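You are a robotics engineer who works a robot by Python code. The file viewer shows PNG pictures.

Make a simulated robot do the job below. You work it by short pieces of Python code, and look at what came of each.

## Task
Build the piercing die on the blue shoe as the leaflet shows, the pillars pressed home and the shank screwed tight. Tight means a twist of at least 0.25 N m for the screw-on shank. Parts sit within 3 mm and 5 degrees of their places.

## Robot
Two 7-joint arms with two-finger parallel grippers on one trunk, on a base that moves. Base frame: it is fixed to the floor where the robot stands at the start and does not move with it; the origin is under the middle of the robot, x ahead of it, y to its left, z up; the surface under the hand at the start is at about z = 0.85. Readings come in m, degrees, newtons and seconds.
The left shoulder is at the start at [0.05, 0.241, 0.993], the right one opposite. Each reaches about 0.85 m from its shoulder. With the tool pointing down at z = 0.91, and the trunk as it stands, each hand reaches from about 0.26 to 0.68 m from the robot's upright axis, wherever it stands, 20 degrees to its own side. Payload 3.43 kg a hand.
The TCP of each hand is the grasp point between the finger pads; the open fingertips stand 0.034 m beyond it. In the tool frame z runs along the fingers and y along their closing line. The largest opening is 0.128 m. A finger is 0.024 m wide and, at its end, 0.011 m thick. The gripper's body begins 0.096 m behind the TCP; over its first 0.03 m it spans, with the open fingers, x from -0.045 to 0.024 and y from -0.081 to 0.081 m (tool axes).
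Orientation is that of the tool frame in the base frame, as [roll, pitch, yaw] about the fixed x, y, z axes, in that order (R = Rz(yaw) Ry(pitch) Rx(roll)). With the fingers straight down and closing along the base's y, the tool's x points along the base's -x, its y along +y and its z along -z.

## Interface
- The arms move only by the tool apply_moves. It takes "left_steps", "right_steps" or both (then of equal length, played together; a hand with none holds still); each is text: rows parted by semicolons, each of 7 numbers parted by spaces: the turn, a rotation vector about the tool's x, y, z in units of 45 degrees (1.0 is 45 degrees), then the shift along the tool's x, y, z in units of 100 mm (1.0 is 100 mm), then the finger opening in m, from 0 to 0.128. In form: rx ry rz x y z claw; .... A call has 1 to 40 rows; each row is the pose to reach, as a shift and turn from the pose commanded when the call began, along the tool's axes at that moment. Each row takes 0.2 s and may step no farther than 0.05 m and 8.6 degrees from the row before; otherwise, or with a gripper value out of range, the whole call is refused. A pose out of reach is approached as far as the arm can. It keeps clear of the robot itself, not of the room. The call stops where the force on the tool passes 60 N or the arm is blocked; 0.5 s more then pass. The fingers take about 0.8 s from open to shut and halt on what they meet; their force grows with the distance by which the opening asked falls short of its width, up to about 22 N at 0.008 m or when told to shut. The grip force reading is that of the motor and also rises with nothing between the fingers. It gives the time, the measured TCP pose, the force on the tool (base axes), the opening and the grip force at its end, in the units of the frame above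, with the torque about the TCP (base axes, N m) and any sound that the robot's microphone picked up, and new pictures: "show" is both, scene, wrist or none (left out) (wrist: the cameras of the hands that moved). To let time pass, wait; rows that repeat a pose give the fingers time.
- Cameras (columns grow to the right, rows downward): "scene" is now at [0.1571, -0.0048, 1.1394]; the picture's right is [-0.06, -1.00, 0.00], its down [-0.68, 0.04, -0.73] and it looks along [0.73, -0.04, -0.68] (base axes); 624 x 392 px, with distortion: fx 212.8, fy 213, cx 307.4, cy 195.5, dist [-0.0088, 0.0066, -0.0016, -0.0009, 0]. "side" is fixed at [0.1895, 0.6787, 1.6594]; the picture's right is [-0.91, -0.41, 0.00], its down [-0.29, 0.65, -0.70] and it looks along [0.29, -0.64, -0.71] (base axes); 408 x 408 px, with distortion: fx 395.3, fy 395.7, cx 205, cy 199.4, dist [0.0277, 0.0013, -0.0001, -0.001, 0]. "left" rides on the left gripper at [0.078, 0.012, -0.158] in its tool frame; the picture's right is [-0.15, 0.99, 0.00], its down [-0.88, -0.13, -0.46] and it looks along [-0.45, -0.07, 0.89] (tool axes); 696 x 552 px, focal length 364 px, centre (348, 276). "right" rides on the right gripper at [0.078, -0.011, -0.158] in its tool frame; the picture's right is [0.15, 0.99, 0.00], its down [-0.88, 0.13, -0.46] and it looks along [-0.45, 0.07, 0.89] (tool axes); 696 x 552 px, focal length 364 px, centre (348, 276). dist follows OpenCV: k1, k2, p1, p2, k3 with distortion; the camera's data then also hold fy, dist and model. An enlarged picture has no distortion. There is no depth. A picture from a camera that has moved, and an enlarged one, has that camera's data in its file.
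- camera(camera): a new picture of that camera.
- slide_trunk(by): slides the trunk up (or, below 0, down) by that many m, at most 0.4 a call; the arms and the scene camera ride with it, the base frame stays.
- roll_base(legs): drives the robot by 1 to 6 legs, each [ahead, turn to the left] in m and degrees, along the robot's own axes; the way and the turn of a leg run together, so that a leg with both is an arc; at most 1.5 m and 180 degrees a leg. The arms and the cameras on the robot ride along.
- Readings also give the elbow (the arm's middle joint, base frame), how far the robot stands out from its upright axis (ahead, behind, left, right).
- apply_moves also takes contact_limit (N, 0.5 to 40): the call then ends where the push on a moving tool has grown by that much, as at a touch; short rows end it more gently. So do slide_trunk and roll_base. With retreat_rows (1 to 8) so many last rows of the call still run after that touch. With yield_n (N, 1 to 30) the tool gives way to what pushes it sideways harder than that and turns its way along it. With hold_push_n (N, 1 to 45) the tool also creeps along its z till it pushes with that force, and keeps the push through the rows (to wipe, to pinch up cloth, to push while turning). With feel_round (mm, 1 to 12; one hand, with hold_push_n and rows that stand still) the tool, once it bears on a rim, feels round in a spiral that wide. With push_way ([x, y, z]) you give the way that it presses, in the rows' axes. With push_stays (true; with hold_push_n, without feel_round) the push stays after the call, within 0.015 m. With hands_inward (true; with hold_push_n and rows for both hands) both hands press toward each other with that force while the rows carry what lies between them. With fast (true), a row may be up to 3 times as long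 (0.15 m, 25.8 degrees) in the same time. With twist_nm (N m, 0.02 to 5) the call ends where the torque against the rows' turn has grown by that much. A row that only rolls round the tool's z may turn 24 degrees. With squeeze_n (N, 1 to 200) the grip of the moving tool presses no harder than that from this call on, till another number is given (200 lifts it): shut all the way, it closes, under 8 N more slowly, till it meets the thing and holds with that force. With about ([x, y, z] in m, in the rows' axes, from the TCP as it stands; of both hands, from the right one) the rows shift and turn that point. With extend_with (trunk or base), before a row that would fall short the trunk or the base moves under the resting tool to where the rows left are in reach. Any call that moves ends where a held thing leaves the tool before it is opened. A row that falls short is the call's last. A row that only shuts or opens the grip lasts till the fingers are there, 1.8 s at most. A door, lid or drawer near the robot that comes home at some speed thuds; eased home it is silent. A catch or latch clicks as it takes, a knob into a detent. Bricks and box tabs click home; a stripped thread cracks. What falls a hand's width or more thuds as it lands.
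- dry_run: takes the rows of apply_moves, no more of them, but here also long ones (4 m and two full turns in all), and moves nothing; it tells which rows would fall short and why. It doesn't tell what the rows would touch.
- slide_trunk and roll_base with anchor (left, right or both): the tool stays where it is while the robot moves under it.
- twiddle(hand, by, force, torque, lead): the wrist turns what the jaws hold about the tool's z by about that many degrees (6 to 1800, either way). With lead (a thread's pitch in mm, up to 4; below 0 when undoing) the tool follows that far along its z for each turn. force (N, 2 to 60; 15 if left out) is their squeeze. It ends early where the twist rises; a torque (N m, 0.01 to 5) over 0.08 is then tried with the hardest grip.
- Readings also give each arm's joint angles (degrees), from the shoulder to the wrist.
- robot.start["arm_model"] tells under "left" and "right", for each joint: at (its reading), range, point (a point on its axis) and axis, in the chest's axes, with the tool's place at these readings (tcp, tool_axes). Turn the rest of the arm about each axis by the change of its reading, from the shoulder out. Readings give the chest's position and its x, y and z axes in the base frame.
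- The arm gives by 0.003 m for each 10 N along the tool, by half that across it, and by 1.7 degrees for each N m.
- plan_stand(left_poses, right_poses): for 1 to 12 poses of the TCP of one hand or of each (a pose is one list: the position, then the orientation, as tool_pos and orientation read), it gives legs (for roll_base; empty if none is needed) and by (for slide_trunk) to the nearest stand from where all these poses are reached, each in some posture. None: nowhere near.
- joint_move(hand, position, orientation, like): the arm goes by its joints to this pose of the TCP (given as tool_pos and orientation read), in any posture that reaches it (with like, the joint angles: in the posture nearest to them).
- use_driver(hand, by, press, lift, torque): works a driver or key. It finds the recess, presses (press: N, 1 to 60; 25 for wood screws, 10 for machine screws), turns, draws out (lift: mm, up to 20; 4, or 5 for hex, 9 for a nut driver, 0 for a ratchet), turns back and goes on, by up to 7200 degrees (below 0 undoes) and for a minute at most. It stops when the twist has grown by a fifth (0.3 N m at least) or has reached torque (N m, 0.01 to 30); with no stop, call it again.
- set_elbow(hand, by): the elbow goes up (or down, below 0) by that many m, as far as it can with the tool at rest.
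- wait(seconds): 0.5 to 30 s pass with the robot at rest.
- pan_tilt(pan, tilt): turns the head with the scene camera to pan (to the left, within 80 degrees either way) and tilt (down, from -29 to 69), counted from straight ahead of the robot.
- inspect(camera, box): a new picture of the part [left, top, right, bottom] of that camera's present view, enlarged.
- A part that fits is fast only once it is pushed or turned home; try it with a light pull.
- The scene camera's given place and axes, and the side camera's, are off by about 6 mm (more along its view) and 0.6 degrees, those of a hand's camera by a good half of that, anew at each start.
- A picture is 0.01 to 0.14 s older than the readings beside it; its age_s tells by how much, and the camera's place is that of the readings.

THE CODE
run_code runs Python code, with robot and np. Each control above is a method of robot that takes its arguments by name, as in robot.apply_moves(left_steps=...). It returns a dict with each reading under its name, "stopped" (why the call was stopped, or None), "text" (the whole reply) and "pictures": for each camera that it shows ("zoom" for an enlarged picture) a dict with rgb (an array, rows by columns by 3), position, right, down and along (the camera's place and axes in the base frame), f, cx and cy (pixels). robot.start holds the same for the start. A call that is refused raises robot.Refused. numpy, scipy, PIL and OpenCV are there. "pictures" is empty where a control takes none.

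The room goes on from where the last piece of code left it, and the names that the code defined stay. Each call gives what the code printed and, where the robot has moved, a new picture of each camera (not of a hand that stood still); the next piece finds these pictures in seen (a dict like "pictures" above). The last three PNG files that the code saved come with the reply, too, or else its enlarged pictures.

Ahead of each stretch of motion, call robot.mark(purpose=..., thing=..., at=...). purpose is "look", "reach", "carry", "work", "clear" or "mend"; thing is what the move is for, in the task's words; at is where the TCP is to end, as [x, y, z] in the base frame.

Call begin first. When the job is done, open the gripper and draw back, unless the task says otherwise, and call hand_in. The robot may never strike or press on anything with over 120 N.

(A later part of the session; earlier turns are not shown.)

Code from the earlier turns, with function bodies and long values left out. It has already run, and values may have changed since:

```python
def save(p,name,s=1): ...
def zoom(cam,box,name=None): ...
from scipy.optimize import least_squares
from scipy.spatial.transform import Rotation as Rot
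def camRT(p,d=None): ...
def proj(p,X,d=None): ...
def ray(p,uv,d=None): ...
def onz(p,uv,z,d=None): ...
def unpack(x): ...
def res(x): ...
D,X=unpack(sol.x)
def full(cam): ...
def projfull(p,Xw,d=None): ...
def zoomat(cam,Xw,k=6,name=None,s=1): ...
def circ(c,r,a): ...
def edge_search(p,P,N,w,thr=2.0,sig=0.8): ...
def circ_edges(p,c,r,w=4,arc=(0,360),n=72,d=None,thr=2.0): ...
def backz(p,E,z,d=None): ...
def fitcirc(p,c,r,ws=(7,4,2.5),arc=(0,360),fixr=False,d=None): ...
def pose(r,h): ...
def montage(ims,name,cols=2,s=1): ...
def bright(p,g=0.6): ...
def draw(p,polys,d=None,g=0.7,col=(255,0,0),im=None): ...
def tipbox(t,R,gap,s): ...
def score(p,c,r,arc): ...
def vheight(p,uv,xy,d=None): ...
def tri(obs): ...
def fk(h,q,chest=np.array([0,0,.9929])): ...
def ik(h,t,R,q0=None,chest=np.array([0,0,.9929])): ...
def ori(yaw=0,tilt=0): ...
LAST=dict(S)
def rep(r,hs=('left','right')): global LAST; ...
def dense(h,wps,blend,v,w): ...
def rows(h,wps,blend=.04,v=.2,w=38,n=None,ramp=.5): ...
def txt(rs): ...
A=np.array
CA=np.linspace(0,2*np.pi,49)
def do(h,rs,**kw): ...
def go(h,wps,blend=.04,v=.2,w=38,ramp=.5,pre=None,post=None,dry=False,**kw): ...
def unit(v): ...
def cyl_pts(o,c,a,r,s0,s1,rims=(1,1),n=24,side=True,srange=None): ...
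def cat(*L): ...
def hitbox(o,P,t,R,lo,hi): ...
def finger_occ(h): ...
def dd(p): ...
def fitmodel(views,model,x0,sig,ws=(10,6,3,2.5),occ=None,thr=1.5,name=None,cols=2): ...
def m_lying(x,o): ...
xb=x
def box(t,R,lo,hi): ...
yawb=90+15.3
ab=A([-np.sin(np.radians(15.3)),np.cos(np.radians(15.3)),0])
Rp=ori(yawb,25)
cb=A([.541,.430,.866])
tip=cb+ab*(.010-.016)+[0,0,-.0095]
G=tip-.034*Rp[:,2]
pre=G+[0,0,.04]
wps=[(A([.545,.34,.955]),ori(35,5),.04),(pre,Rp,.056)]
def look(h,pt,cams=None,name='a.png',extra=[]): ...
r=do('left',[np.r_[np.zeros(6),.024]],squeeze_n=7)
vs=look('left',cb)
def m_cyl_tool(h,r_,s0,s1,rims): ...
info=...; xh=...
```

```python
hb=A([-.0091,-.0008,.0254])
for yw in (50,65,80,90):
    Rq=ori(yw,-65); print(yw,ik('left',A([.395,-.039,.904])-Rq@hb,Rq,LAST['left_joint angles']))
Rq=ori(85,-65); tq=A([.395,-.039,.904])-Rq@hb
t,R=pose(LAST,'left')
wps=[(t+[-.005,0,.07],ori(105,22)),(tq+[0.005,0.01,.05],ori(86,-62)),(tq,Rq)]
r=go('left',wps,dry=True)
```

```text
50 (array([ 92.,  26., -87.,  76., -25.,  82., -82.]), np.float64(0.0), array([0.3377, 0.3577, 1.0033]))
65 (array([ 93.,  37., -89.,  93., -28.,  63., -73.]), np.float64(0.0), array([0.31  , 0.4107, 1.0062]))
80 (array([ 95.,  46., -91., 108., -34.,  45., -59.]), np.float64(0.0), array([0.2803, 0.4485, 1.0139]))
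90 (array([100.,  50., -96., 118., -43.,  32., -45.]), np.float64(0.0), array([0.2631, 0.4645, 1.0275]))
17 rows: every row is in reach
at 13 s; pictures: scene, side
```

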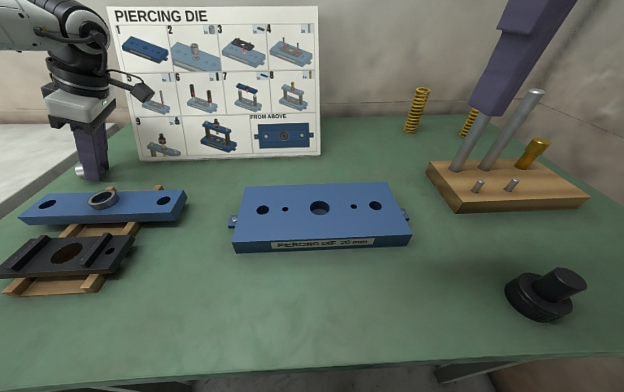

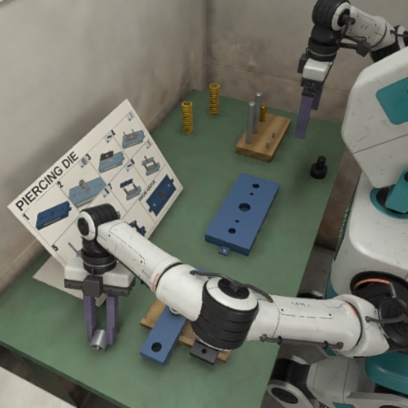

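```python
robot.mark(purpose='carry',thing='die button',at=(tq-[0,0,.018]).tolist())
r=go('left',wps,squeeze_n=11)
vs=look('left',X['C']+[0,0,.012],[('left',4),('scene',6),('side',6),('right',6)])
xh,info=fitmodel(vs[:1],m_cyl_tool('left',.016,-.0156,.0156,(2,1)),xh,[.01,.01,.01,.1,.1],occ=finger_occ('left')); print(xh,np.degrees(xh[3:]),info)
```

```text
t 16.8 stopped: None chest [-0.0004, -0.0003, 0.9931]
  left [0.398, -0.0198, 0.9214] [179.7, -65.1, -94.8] F [0.3, -0.1, -1.1] M [0.04, 0.02, 0.0] gap 0.0309 11.0 q [100.1, 47.6, -96.9, 113.0, -34.3, 36.8, -56.4]
  extra {"left joints allow a turn about the tool's z of": [140.0, -290.0]}
  miss mm [ 2.1  0.  -1.6]
[-0.0095 -0.0007  0.0265 -0.0046 -1.1287] [ -0.2641 -64.6675] n 42 med 0.23 px inl 0.95
at 17 s; pictures: scene, left, side, a.png
```

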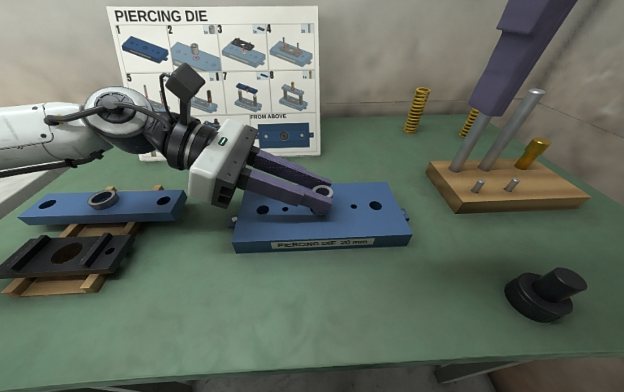

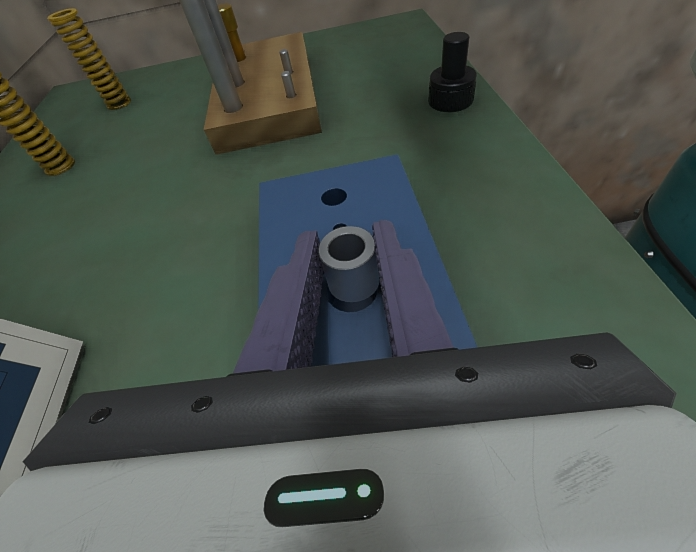

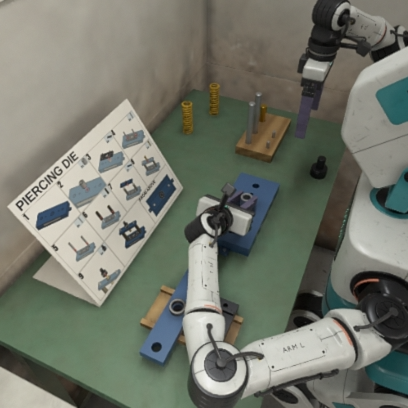

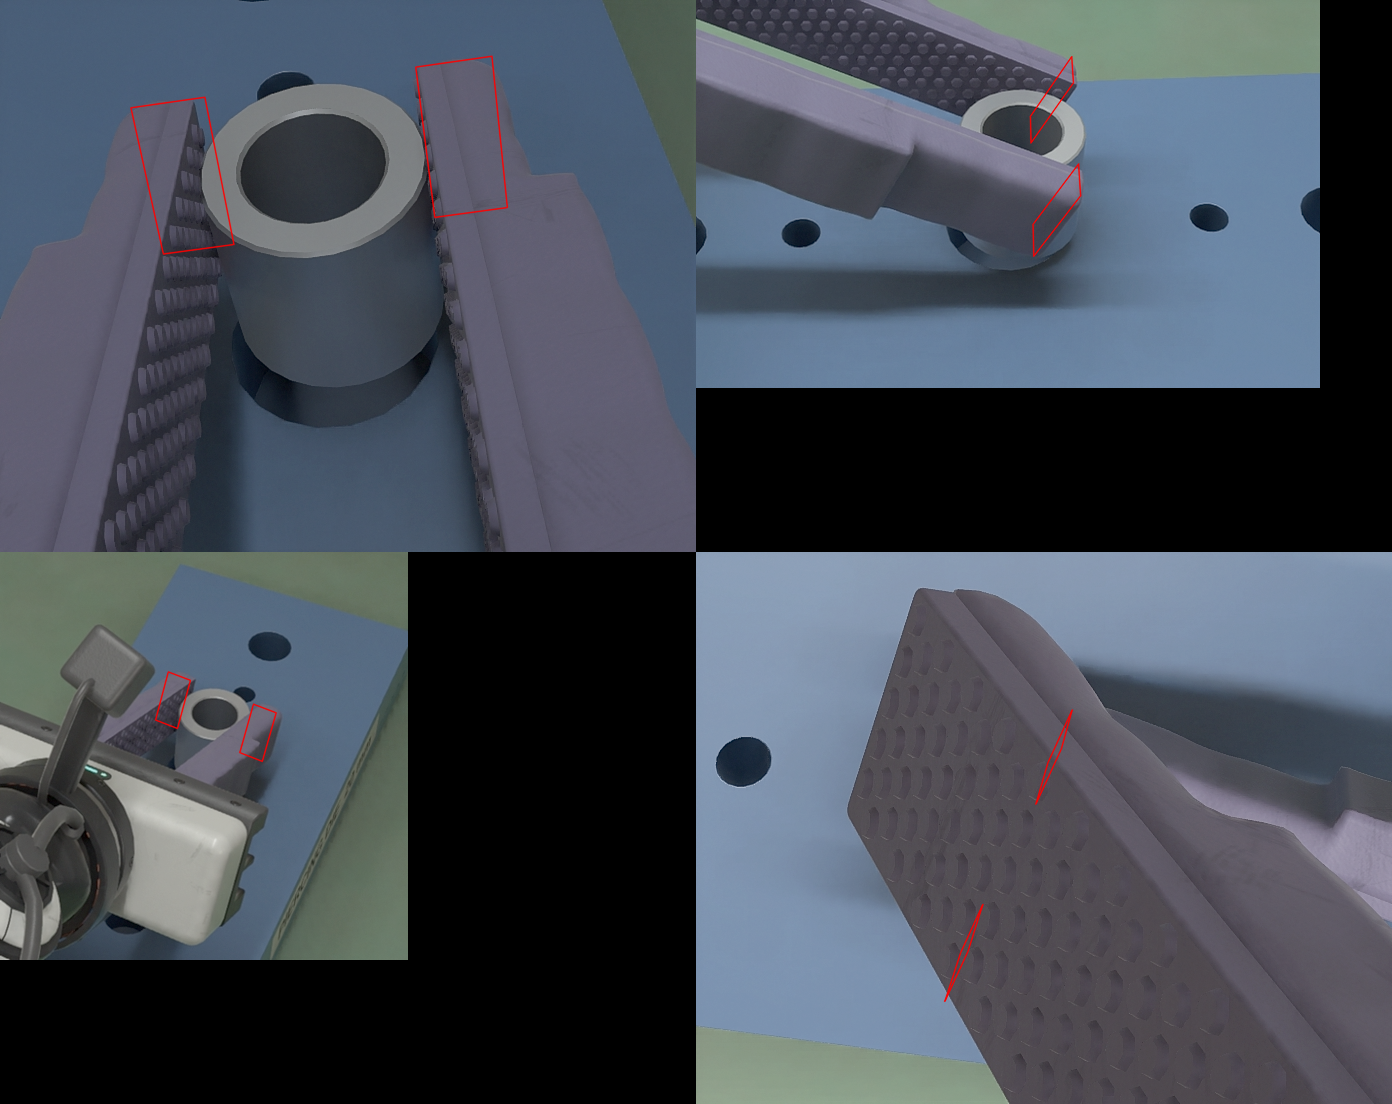

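```python
SC0=A([.3949,-.0389,.881]); SYAW=-.12; RS=Rot.from_euler('z',SYAW,degrees=True).as_matrix()
HOLE={n:SC0+RS@A([0,y,0]) for n,y in dict(PL=.092,DL=.056,C=0,DR=-.056,PR=-.092).items()}
HRAD=dict(PL=.01028,DL=.00528,C=.01625,DR=.00528,PR=.01028)
def ring(c,r,n=40,R=np.eye(3)):
    a=np.linspace(0,2*np.pi,n,endpoint=False); return c+r*np.c_[np.cos(a),np.sin(a),0*a]@R.T,np.c_[-np.sin(a),np.cos(a),0*a]@R.T
def seg(a,b,n=30): a=A(a);b=A(b); return a+np.linspace(.03,.97,n)[:,None]*(b-a),np.tile(unit(b-a),(n,1))
def rect(c,R,hx,hy,n=30):
    K=[c+R@A(v) for v in [(-hx,-hy,0),(-hx,hy,0),(hx,hy,0),(hx,-hy,0)]]
    return cat(*[seg(K[i],K[(i+1)%4],n if i%2==0 else max(8,int(n*hx/hy))) for i in range(4)])
def shoe_pts(holes=HOLE,edges=True): return cat(*([ring(HOLE[n],HRAD[n]) for n in holes]+([rect(SC0,RS,.0597,.1297)] if edges else [])))
def cyl_occ(c,r,z0,z1):
    def f(o,P):
        d=P-o; m=np.zeros(len(P),bool)
        for z in np.linspace(z0,z1,max(8,int((z1-z0)/.002))):
            s=(z-o[2])/d[:,2]; q=o+s[:,None]*d; m|=(np.hypot(q[:,0]-c[0],q[:,1]-c[1])<r)&(s<.999)
        return m
    return f
def anyocc(*F): return lambda o,P: np.any([f(o,P) for f in F],axis=0)
def register(ps,PT,occ=None,ws=(12,7,3,2.5),st=.0012,sr=.2):
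    ps=ps if isinstance(ps,list) else [ps]
    P,T=PT; d0=D[ps[0]['cam']].copy(); d=d0.copy(); sig=np.r_[[st]*3,[np.radians(sr)]*3]
    for w in ws:
        ob=[]
        for p in ps:
            o=camRT(p,d)[1]; q=proj(p,P,d); tt=proj(p,P+1e-4*T,d)-q; N=np.stack([tt[:,1],-tt[:,0]],-1); N/=np.linalg.norm(N,axis=1)[:,None]
            E,ok=edge_search(p,q,N,w,3.)
            if occ is not None: ok&=~occ(o,P)
            ob.append((E,N,ok))
        f=lambda d:np.concatenate([((proj(p,P,d)-E)*N).sum(1)[ok] for p,(E,N,ok) in zip(ps,ob)])
        def g(d):
            r=f(d); k=max(.5,w/5); return np.r_[np.sign(r)*k*np.sqrt(np.log1p((r/k)**2)),(d-d0)/sig]
        d=least_squares(g,d,x_scale=sig).x
    for p in ps: p['d']=d
    r=f(d); print('reg',ps[0]['cam'],((d-d0)[:3]*1000).round(2),np.degrees(d-d0)[3:].round(2),'n',len(r),'med %.2f inl %.2f'%(np.median(abs(r)),np.mean(abs(r)<1)))
t,R=pose(LAST,'left'); c0=t+R@xh[:3]
occ=anyocc(finger_occ('left'),cyl_occ(c0,.0175,c0[2]-.016,c0[2]+.016))
zl2=zoomat('left',X['DR'],2.5)
register([vs[0],zl2],shoe_pts(),occ); register([vs[1],zoomat('scene',X['C'],3)],shoe_pts(),occ); register(vs[2],shoe_pts(['PR','DR']),occ)
def m_btn(x,o):
    Rr=Rot.from_euler('xy',x[3:5]).as_matrix(); a=Rr[:,2]
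    return cat(cyl_pts(o,x[:3],a,.01595,-.0155,.0158,(1,2)),ring(x[:3]+a*.0157,.0105,40,Rr))
x,info=fitmodel(vs[:3],m_btn,np.r_[c0,0,0],[.003]*3+[.02]*2,occ=finger_occ('left'),name='a.png'); print((x[:3]-HOLE['C'])*1000,np.degrees(x[3:]),info)
```

```text
reg l [ 2.45 -2.26  2.34] [0.06 0.31 0.04] n 149 med 0.28 inl 0.97
reg s [ 0.08 -0.37 -0.01] [-0.03 -0.03 -0.02] n 334 med 0.18 inl 0.99
reg d [ 0.04 -0.26  0.55] [-0.01  0.01  0.01] n 103 med 0.29 inl 0.99
[ 2.8212 -3.3987 16.2286] [-0.3488  0.0101] n 79 med 0.58 px inl 0.72
at 17 s; pictures: a.png
```

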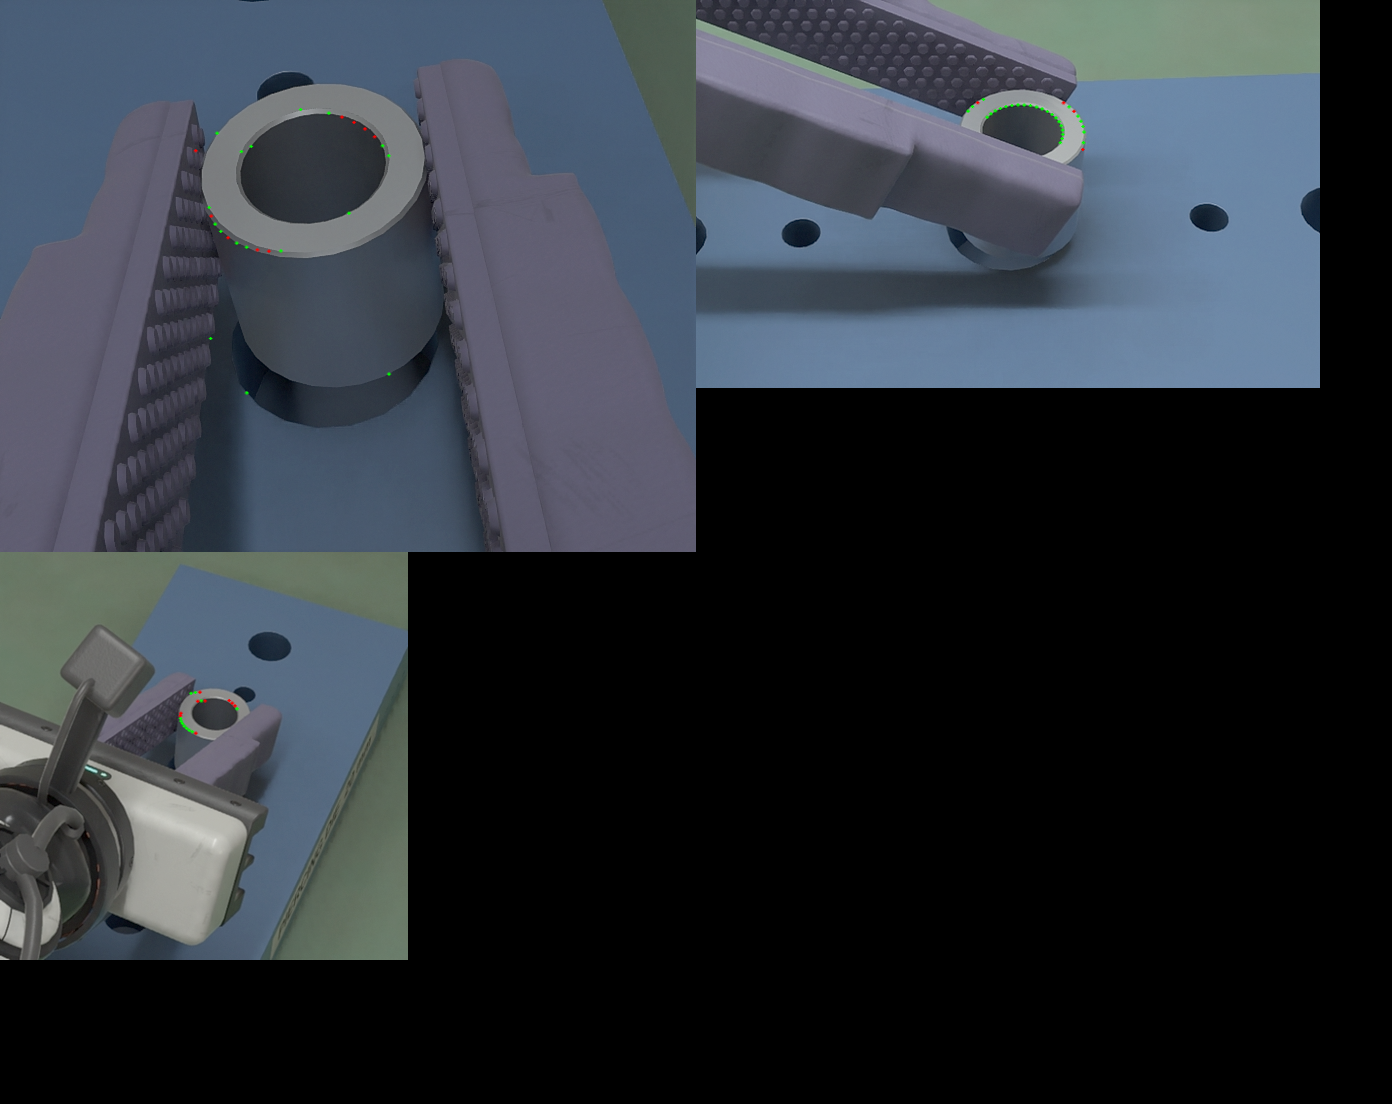

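```python
def toW(p,c):
    R1,t1=camRT(p,D[p['cam']]); R2,t2=camRT(p,p['d']); return R2@(R1.T@(c-t1))+t2
c1=toW(vs[0],c0); print((c1-c0)*1000)
def finger_occ(h,p=None,m=.001):
    t,R=pose(LAST,h); g=LAST[h+'_finger_gap']/2
    if p is not None: t=toW(p,t)
    return lambda o,P: hitbox(o,P,t,R,(-.0145,g-m,-.1),(.0145,g+.018,.035))|hitbox(o,P,t,R,(-.0145,-g-.018,-.1),(.0145,-g+m,.035))|hitbox(o,P,t,R,(-.03,-.075,-.14),(.022,.075,-.096))
x,info=fitmodel(vs[:3],m_btn,np.r_[c1,0,0],[.003]*3+[.02]*2,occ=finger_occ('left',vs[0]),name='a.png'); print((x[:3]-HOLE['C'])*1000,np.degrees(x[3:]),info)
x2,info=fitmodel(vs[:2],m_btn,x,[.003]*3+[.02]*2,occ=finger_occ('left',vs[0]),ws=(3,2)); print((x2[:3]-HOLE['C'])*1000,np.degrees(x2[3:]),info)
```

```text
[-3.9865 -2.8341 -0.7852]
[-2.2555 -2.8285 20.7247] [-1.8687 -0.7832] n 155 med 0.39 px inl 0.83
[-2.2086 -2.8995 20.5964] [-2.2525 -0.5448] n 100 med 0.39 px inl 0.87
at 17 s; pictures: a.png
```

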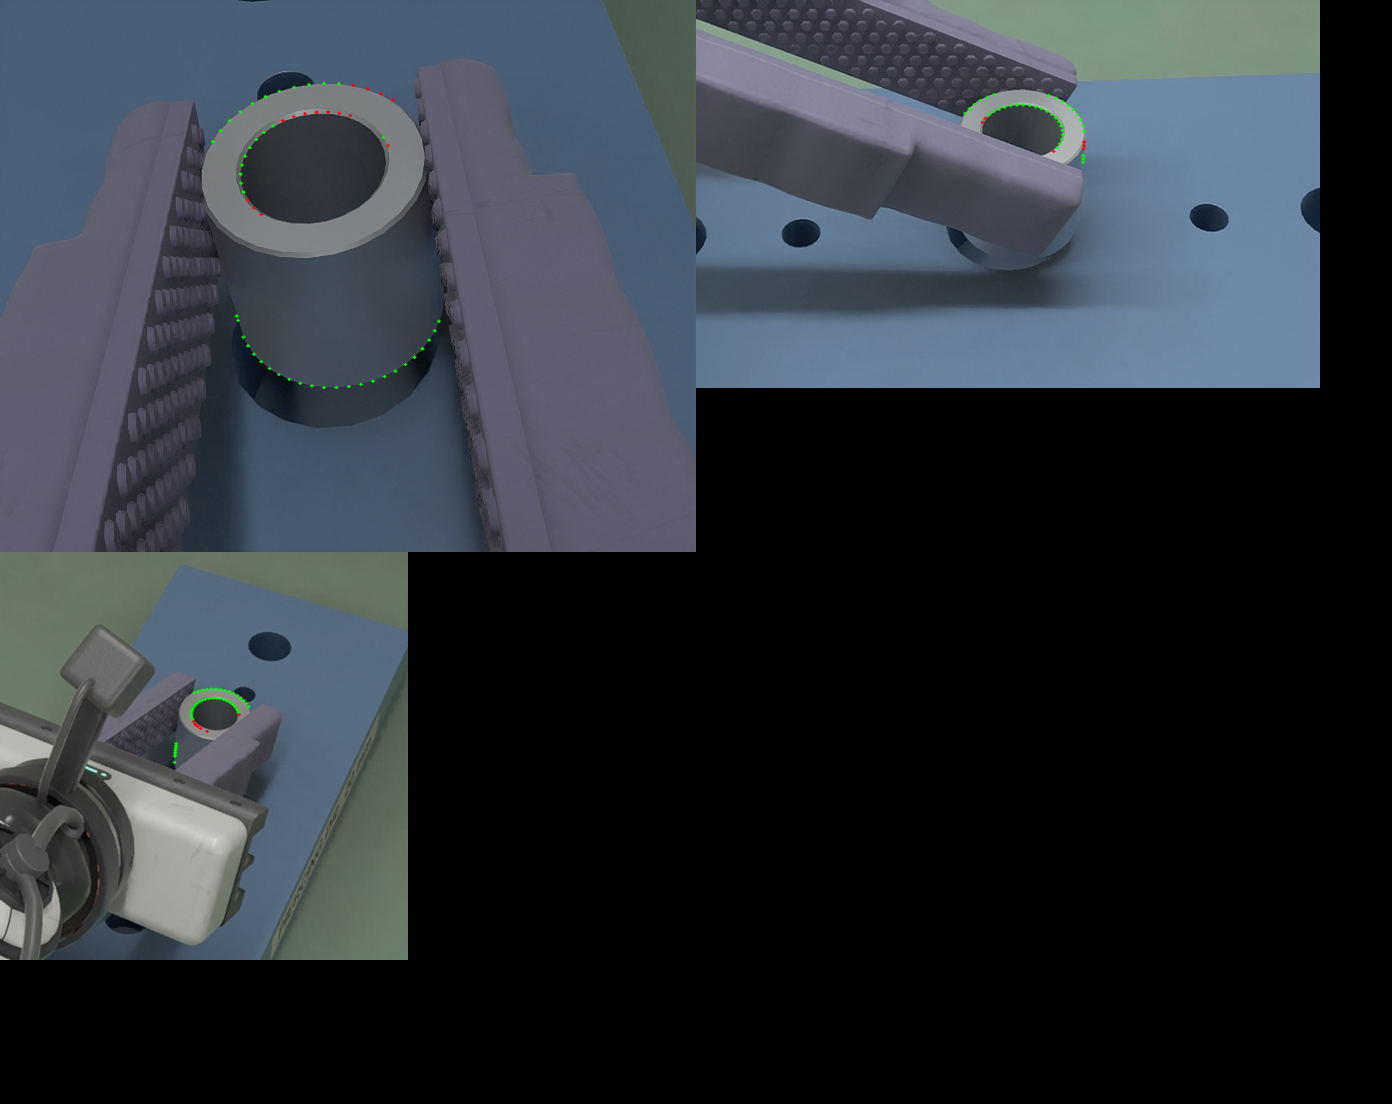

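```python
def finger_occ(h,p=None,m=.001,wx=.0145,th=.018,zt=.035):
    t,R=pose(LAST,h); g=LAST[h+'_finger_gap']/2
    if p is not None: t=toW(p,t)
    return lambda o,P: hitbox(o,P,t,R,(-wx,g-m,-.1),(wx,g+th,zt))|hitbox(o,P,t,R,(-wx,-g-th,-.1),(wx,-g+m,zt))|hitbox(o,P,t,R,(-.03,-.075,-.14),(.022,.075,-.096))
def m_btn(x,o):
    Rr=Rot.from_euler('xy',x[3:5]).as_matrix(); a=Rr[:,2]; c=x[:3]
    return cat(cyl_pts(o,c,a,.01595,.0005,.0315,(1,2)),cyl_pts(o,c,a,.0103,0,.0315,(0,2),side=False),cyl_pts(o,c,a,.0107,0,.032,(0,1),side=False))
for V in (vs[:3],vs[:2]):
  for sg in (.02,.0005):
    x3,info=fitmodel(V,m_btn,np.r_[x[:3]-[0,0,.016],0,0],[.003]*3+[sg]*2,occ=finger_occ('left',vs[0],-.001,.0115,.011,.033),ws=(5,3,2.5),name='a.png'); print((x3[:3]-HOLE['C'])*1000,np.degrees(x3[3:]),info)
im=draw(vs[1],[circ(x3[:3],.016,CA)],vs[1]['d']); save(np.hstack([bright(vs[1],.7)[60:300,220:420],im[60:300,220:420]]),'b.png',3)
```

```text
[-2.2298 -2.9469  4.9244] [-0.2993  0.9441] n 285 med 0.49 px inl 0.78
[-2.1537 -2.7596  5.0568] [-0.0007  0.0033] n 293 med 0.50 px inl 0.76
[-2.2566 -3.0272  4.8916] [-0.5407  1.0253] n 192 med 0.56 px inl 0.74
[-2.1729 -2.7441  5.0511] [-0.0015  0.0022] n 200 med 0.57 px inl 0.68
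at 17 s; pictures: a.png, b.png
```

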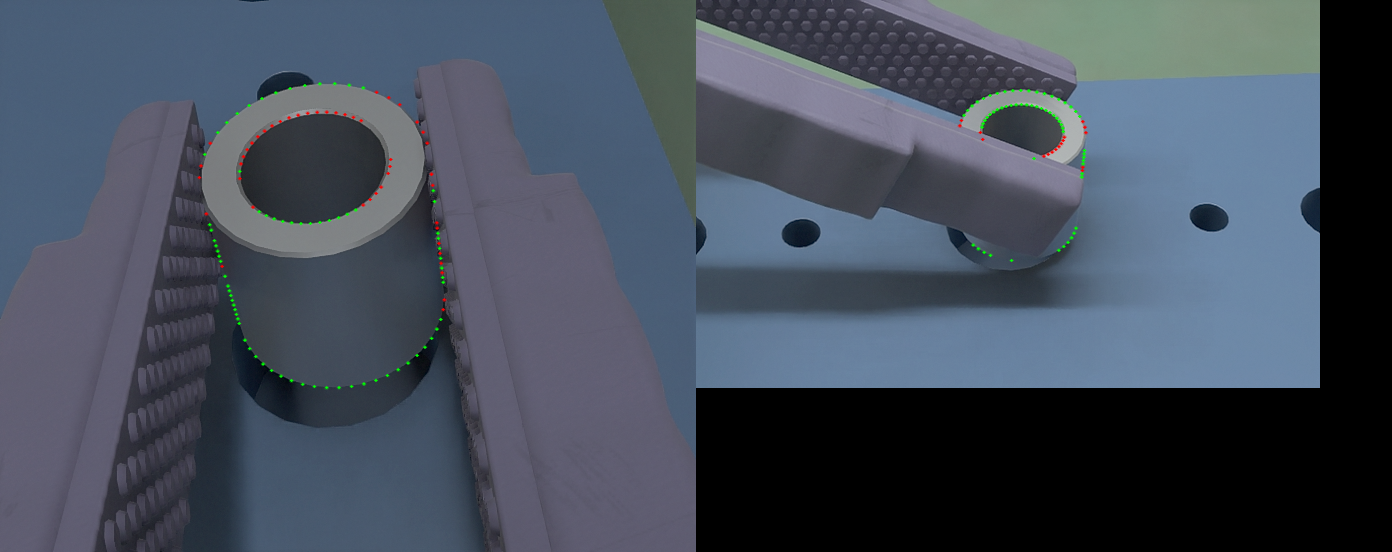

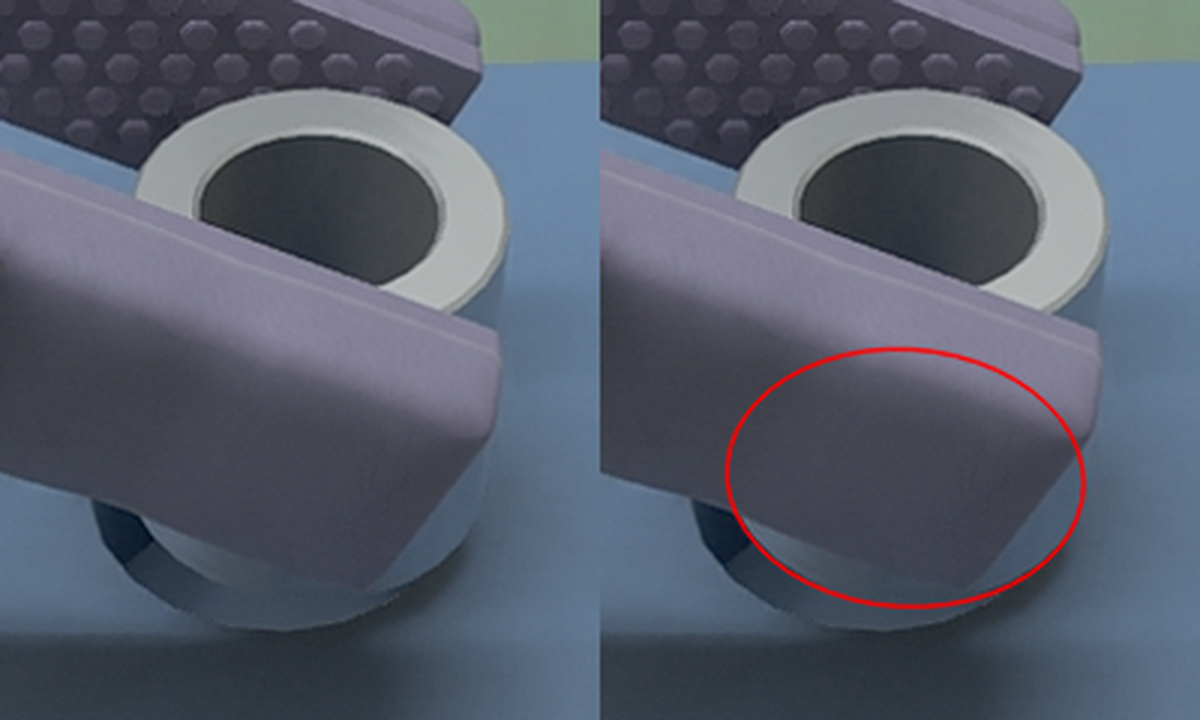

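```python
def rel(h,ds,gap=None,R=None,**kw):
    t,Rc=pose(LAST,h); ds=np.atleast_2d(A(ds,float))
    return go(h,[(t+d,Rc if R is None else R,gap) for d in ds],**kw)
r=rel('left',[.0022,.00285,-.003],v=.015,ramp=.2)
def meas_btn(xg,name='a.png'):
    vs=look('left',X['C']+[0,0,.012],[('left',4),('scene',6),('side',6)],name=None)
    occ=anyocc(finger_occ('left'),cyl_occ(xg,.0175,xg[2],xg[2]+.032))
    register([vs[0],zoomat('left',X['DR'],2.5)],shoe_pts(),occ); register([vs[1],zoomat('scene',X['C'],3)],shoe_pts(),occ); register(vs[2],shoe_pts(['PR','DR']),occ)
    for sg in (.02,.0005):
        x3,info=fitmodel(vs,m_btn,np.r_[xg,0,0],[.003]*3+[sg]*2,occ=finger_occ('left',vs[0],-.001,.0115,.011,.033),name=name); print((x3[:3]-HOLE['C'])*1000,np.degrees(x3[3:]),info)
    return x3
x3=meas_btn(HOLE['C']+[0,0,.002])
```

```text
t 17.8 stopped: None chest [-0.0003, -0.0004, 0.9931]
  left [0.3981, -0.0163, 0.9202] [179.7, -65.1, -94.8] F [0.1, 0.4, -1.5] M [0.02, 0.01, -0.04] gap 0.0309 10.9 q [99.8, 48.0, -96.7, 112.8, -34.2, 37.3, -56.9]
  extra {"left joints allow a turn about the tool's z of": [130.0, -290.0]}
  miss mm [-2.1  0.7  1.8]
reg l [ 2.46 -2.34  2.9 ] [0.08 0.18 0.05] n 169 med 0.23 inl 1.00
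reg s [ 0.12 -0.37  0.01] [-0.03 -0.04 -0.01] n 337 med 0.18 inl 0.99
reg d [-0.07 -0.1   0.46] [-0.01  0.01  0.02] n 125 med 0.28 inl 1.00
[-0.4888  0.1502  3.1298] [-0.3228  1.0636] n 261 med 0.49 px inl 0.79
[-0.4115  0.3858  3.2989] [0.0014 0.0007] n 266 med 0.52 px inl 0.75
at 18 s; pictures: scene, left, side, a.png
```

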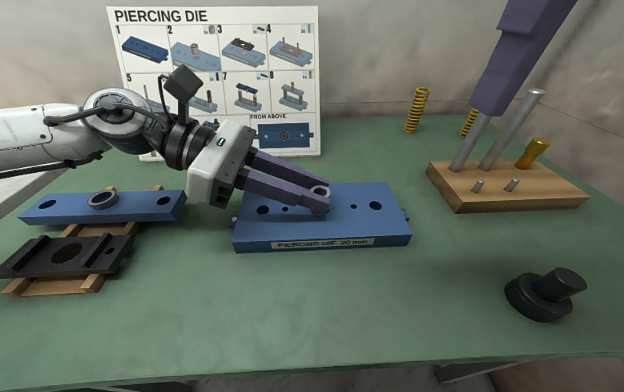

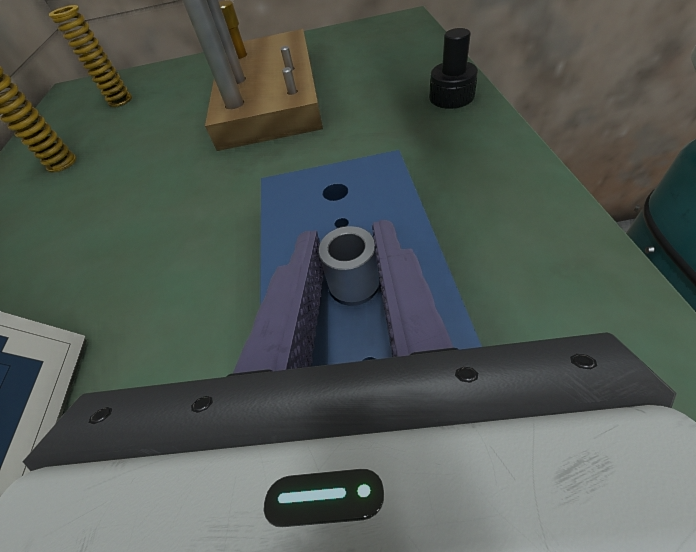

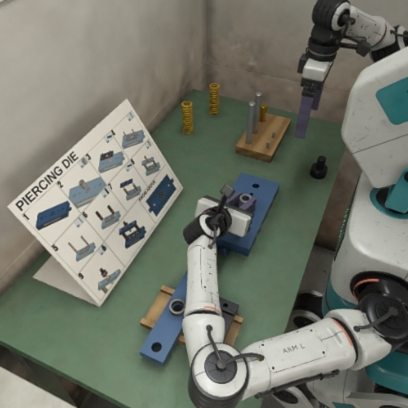

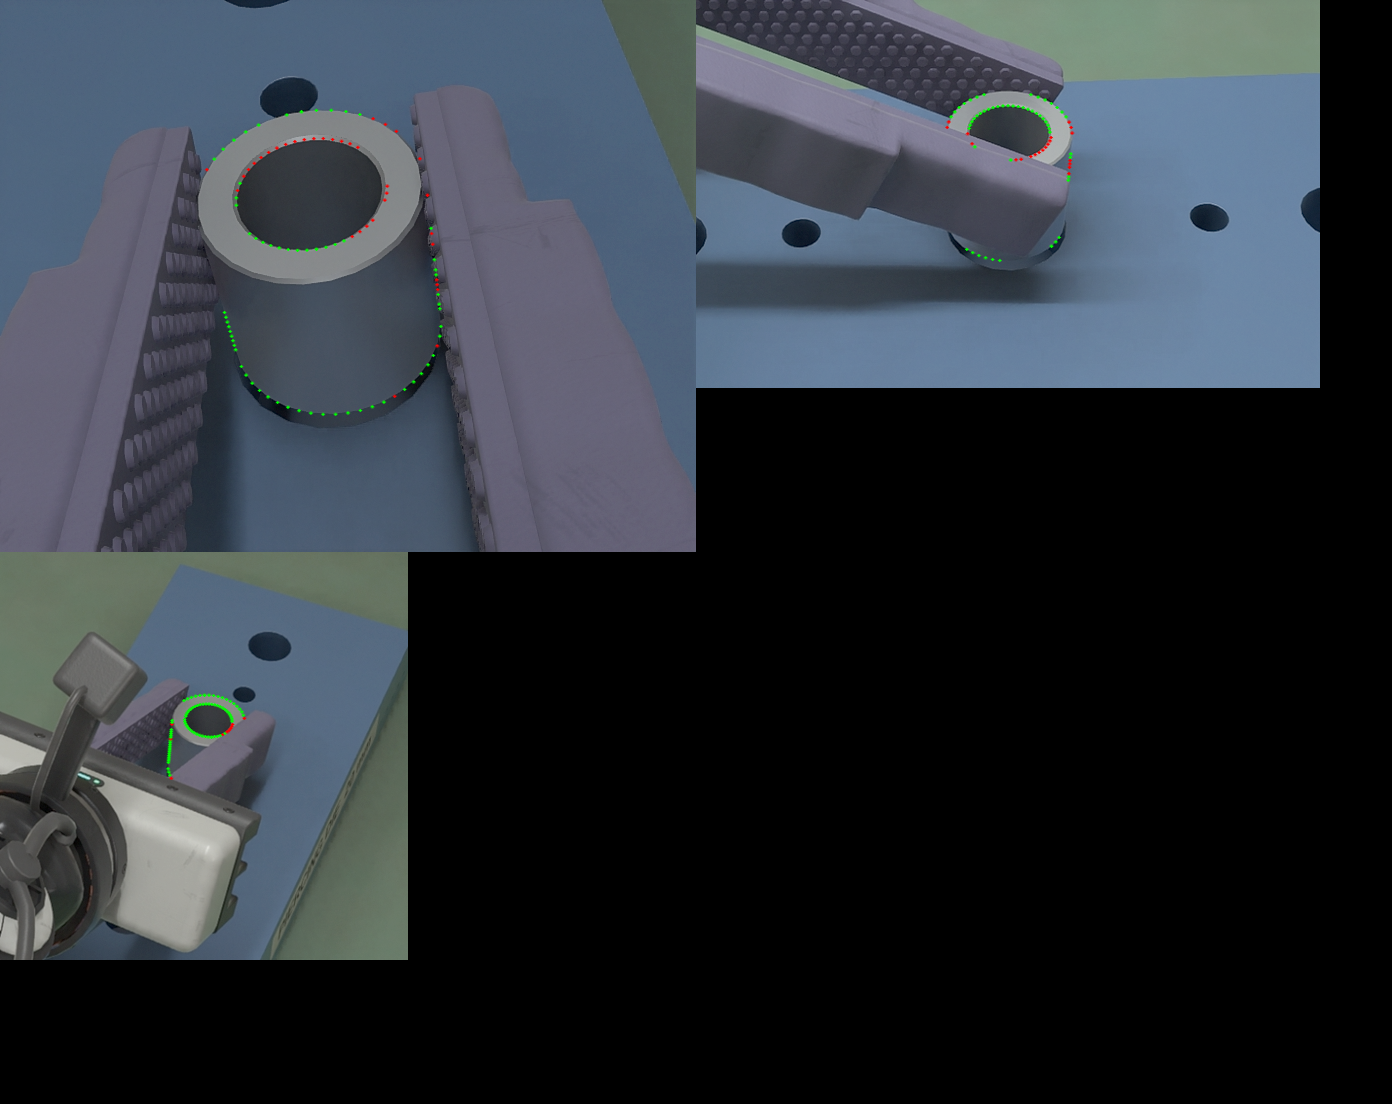

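```python
r=rel('left',[[.00045,-.00025,-.0015],[.00045,-.00025,-.0145]],v=.008,ramp=.2,blend=.001,contact_limit=4)
x3=meas_btn(HOLE['C']+[0,0,.0032+LAST['left_tool_pos'][2]-.9202])
```

```text
t 19.3 stopped: stopped in row 5 (left hand): the force on the tool changed by as much as was asked; the commanded pose now lies on the row's line, as far along as the tool got chest [-0.0004, -0.0004, 0.993]
  left [0.4004, -0.0168, 0.9168] [179.7, -65.1, -94.8] F [-1.1, 0.7, -1.0] M [0.01, -0.03, -0.01] gap 0.0311 11.4 q [99.2, 47.8, -96.7, 112.7, -34.5, 37.1, -57.2]
  extra {"left joints allow a turn about the tool's z of": [130.0, -290.0], 'stopped in row 5 (left hand)': "the force on the tool changed by as much as was asked; the commanded pose now lies on the row's line, as far along as the tool got"}
  miss mm [ 1.8 -0.3 11.1]
reg l [ 2.68 -2.67  2.64] [0.03 0.19 0.  ] n 180 med 0.24 inl 0.99
reg s [ 0.03 -0.37  0.02] [-0.04 -0.02 -0.02] n 335 med 0.18 inl 0.99
reg d [-0.07 -0.11  0.45] [-0.01  0.01  0.02] n 126 med 0.28 inl 1.00
[ 0.066  -0.7972 -0.3123] [-0.6903  0.8981] n 290 med 0.53 px inl 0.72
[ 0.1155 -0.3255 -0.1161] [-0.0025  0.0026] n 301 med 0.50 px inl 0.68
at 19 s; pictures: scene, left, side, a.png
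```

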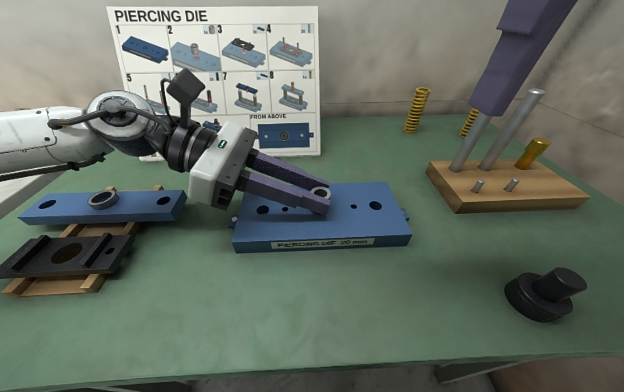

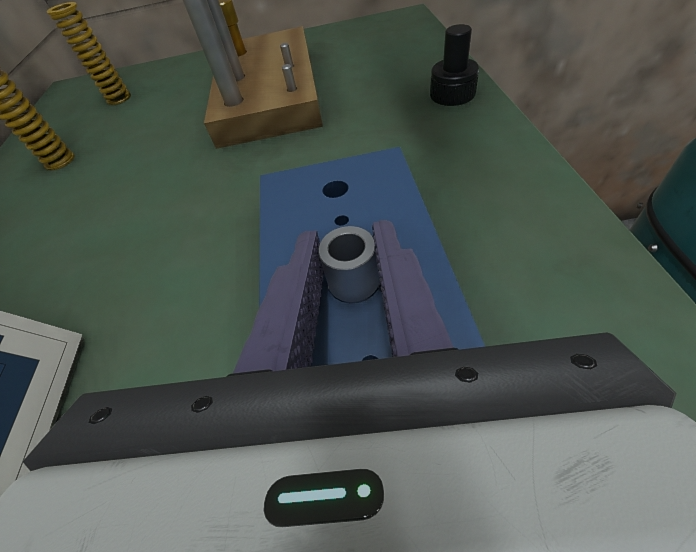

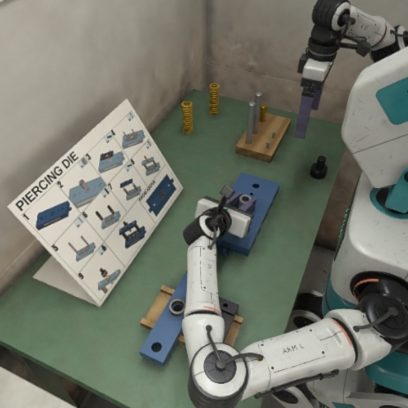

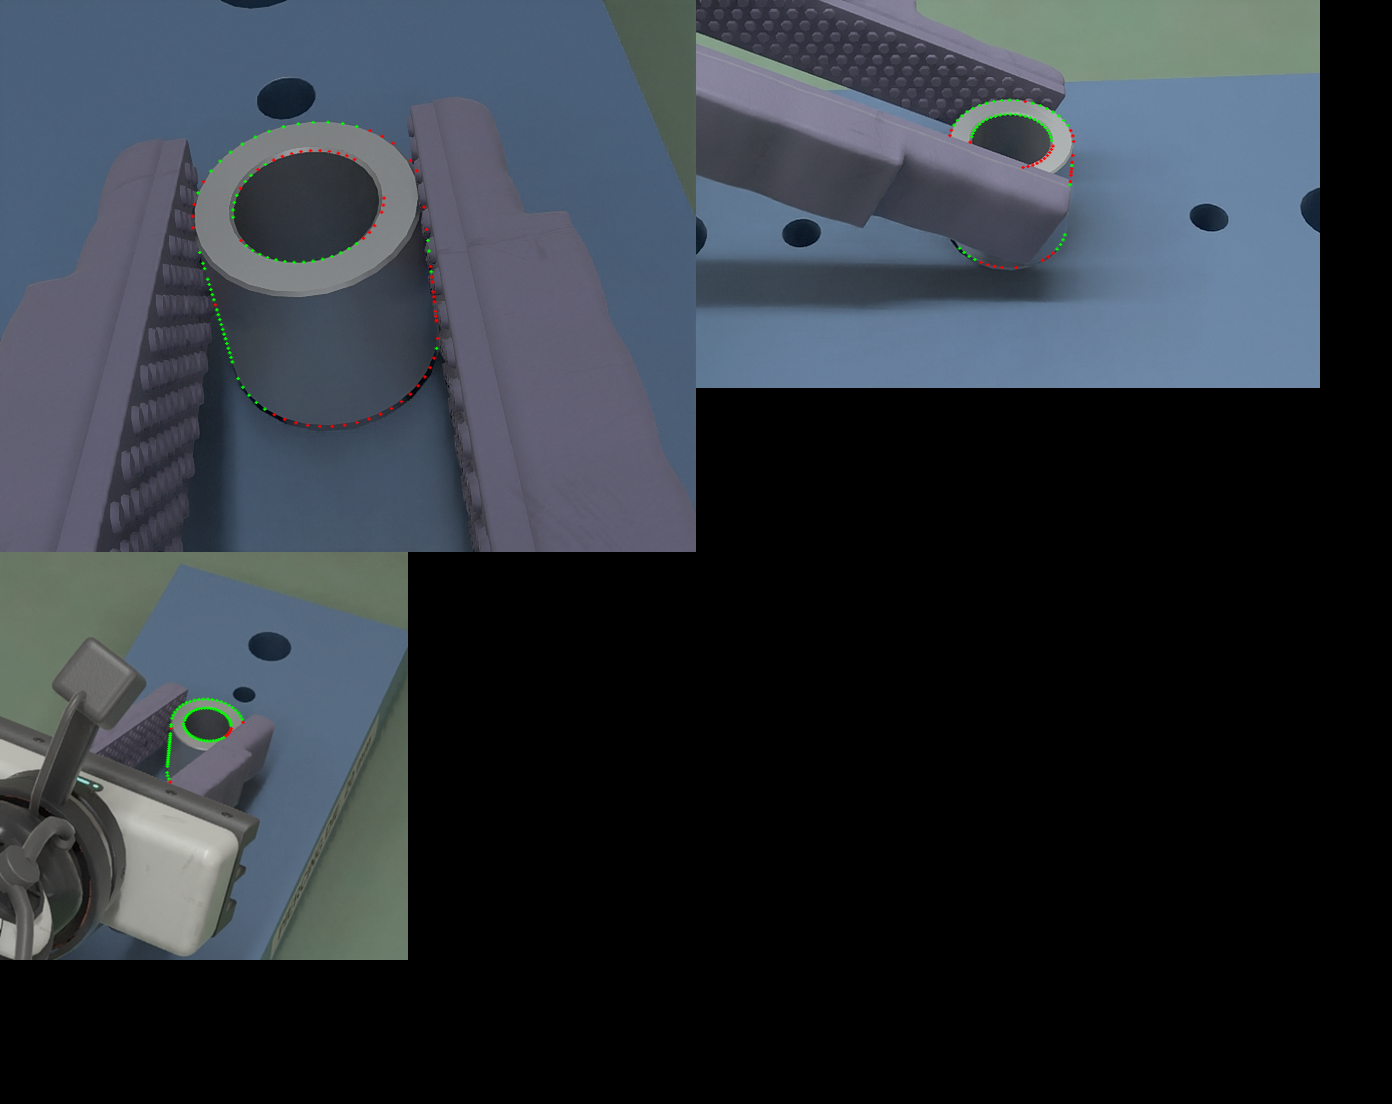

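```python
z=zoomat('left',X['C']+[0,.006,0],6); save(bright(z,.55),'a.png',1.6)
z=zoomat('scene',X['C']+[-.006,0,0],6); save(bright(z,.55)[100:280,220:410],'b.png',5)
```

```text
at 19 s; pictures: a.png, b.png
```

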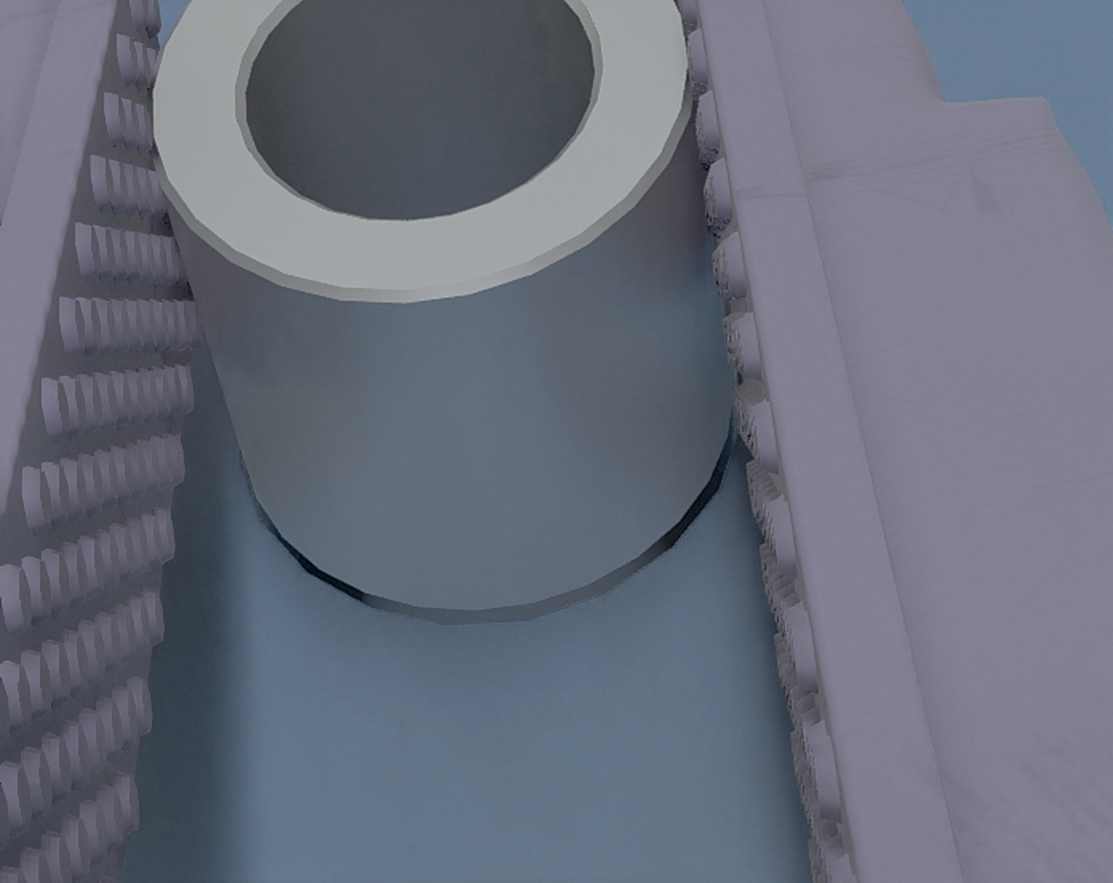

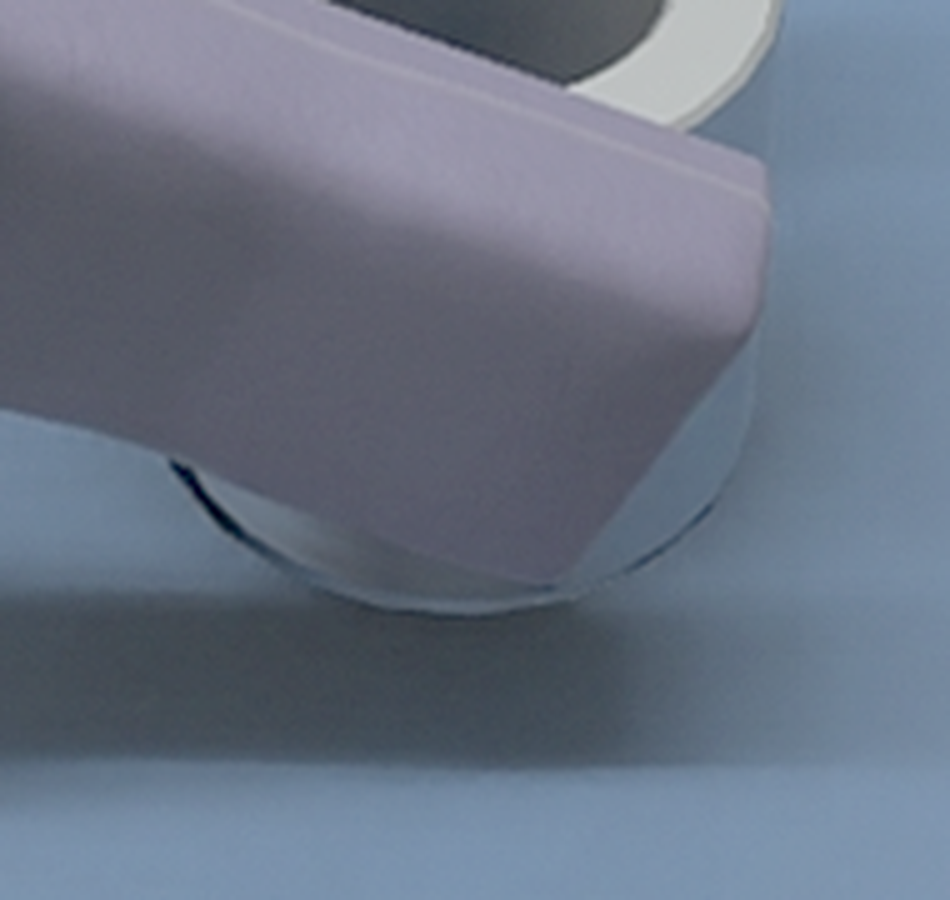

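```python
z0=LAST['left_tool_pos'][2]
r=rel('left',[[-.00025,.0006,0],[-.00025,.0007,-.0115]],v=.007,ramp=.5,blend=.0003,contact_limit=4)
x3=meas_btn(HOLE['C']+[0,0,LAST['left_tool_pos'][2]-z0])
```

```text
t 21.9 stopped: None chest [-0.0004, -0.0006, 0.9931]
  left [0.3994, -0.018, 0.906] [179.8, -65.3, -94.7] F [0.0, -2.4, -0.3] M [-0.03, 0.03, -0.02] gap 0.0311 11.2 q [97.6, 48.1, -96.9, 112.9, -35.0, 36.6, -58.4]
  extra {"left joints allow a turn about the tool's z of": [130.0, -290.0]}
  miss mm [-0.8 -1.9  0.7]
reg l [ 2.67 -1.67  3.07] [0.06 0.19 0.09] n 193 med 0.20 inl 1.00
reg s [ 0.05 -0.33  0.03] [-0.03 -0.03 -0.02] n 262 med 0.18 inl 0.99
reg d [-0.09 -0.11  0.54] [-0.01  0.01  0.02] n 129 med 0.30 inl 0.99
[  0.1408   0.8569 -10.9379] [ 0.4936 -0.1605] n 264 med 0.48 px inl 0.72
[  0.0629   0.615  -10.8761] [ 0.0037 -0.0015] n 264 med 0.52 px inl 0.72
at 22 s; pictures: scene, left, side, a.png
```

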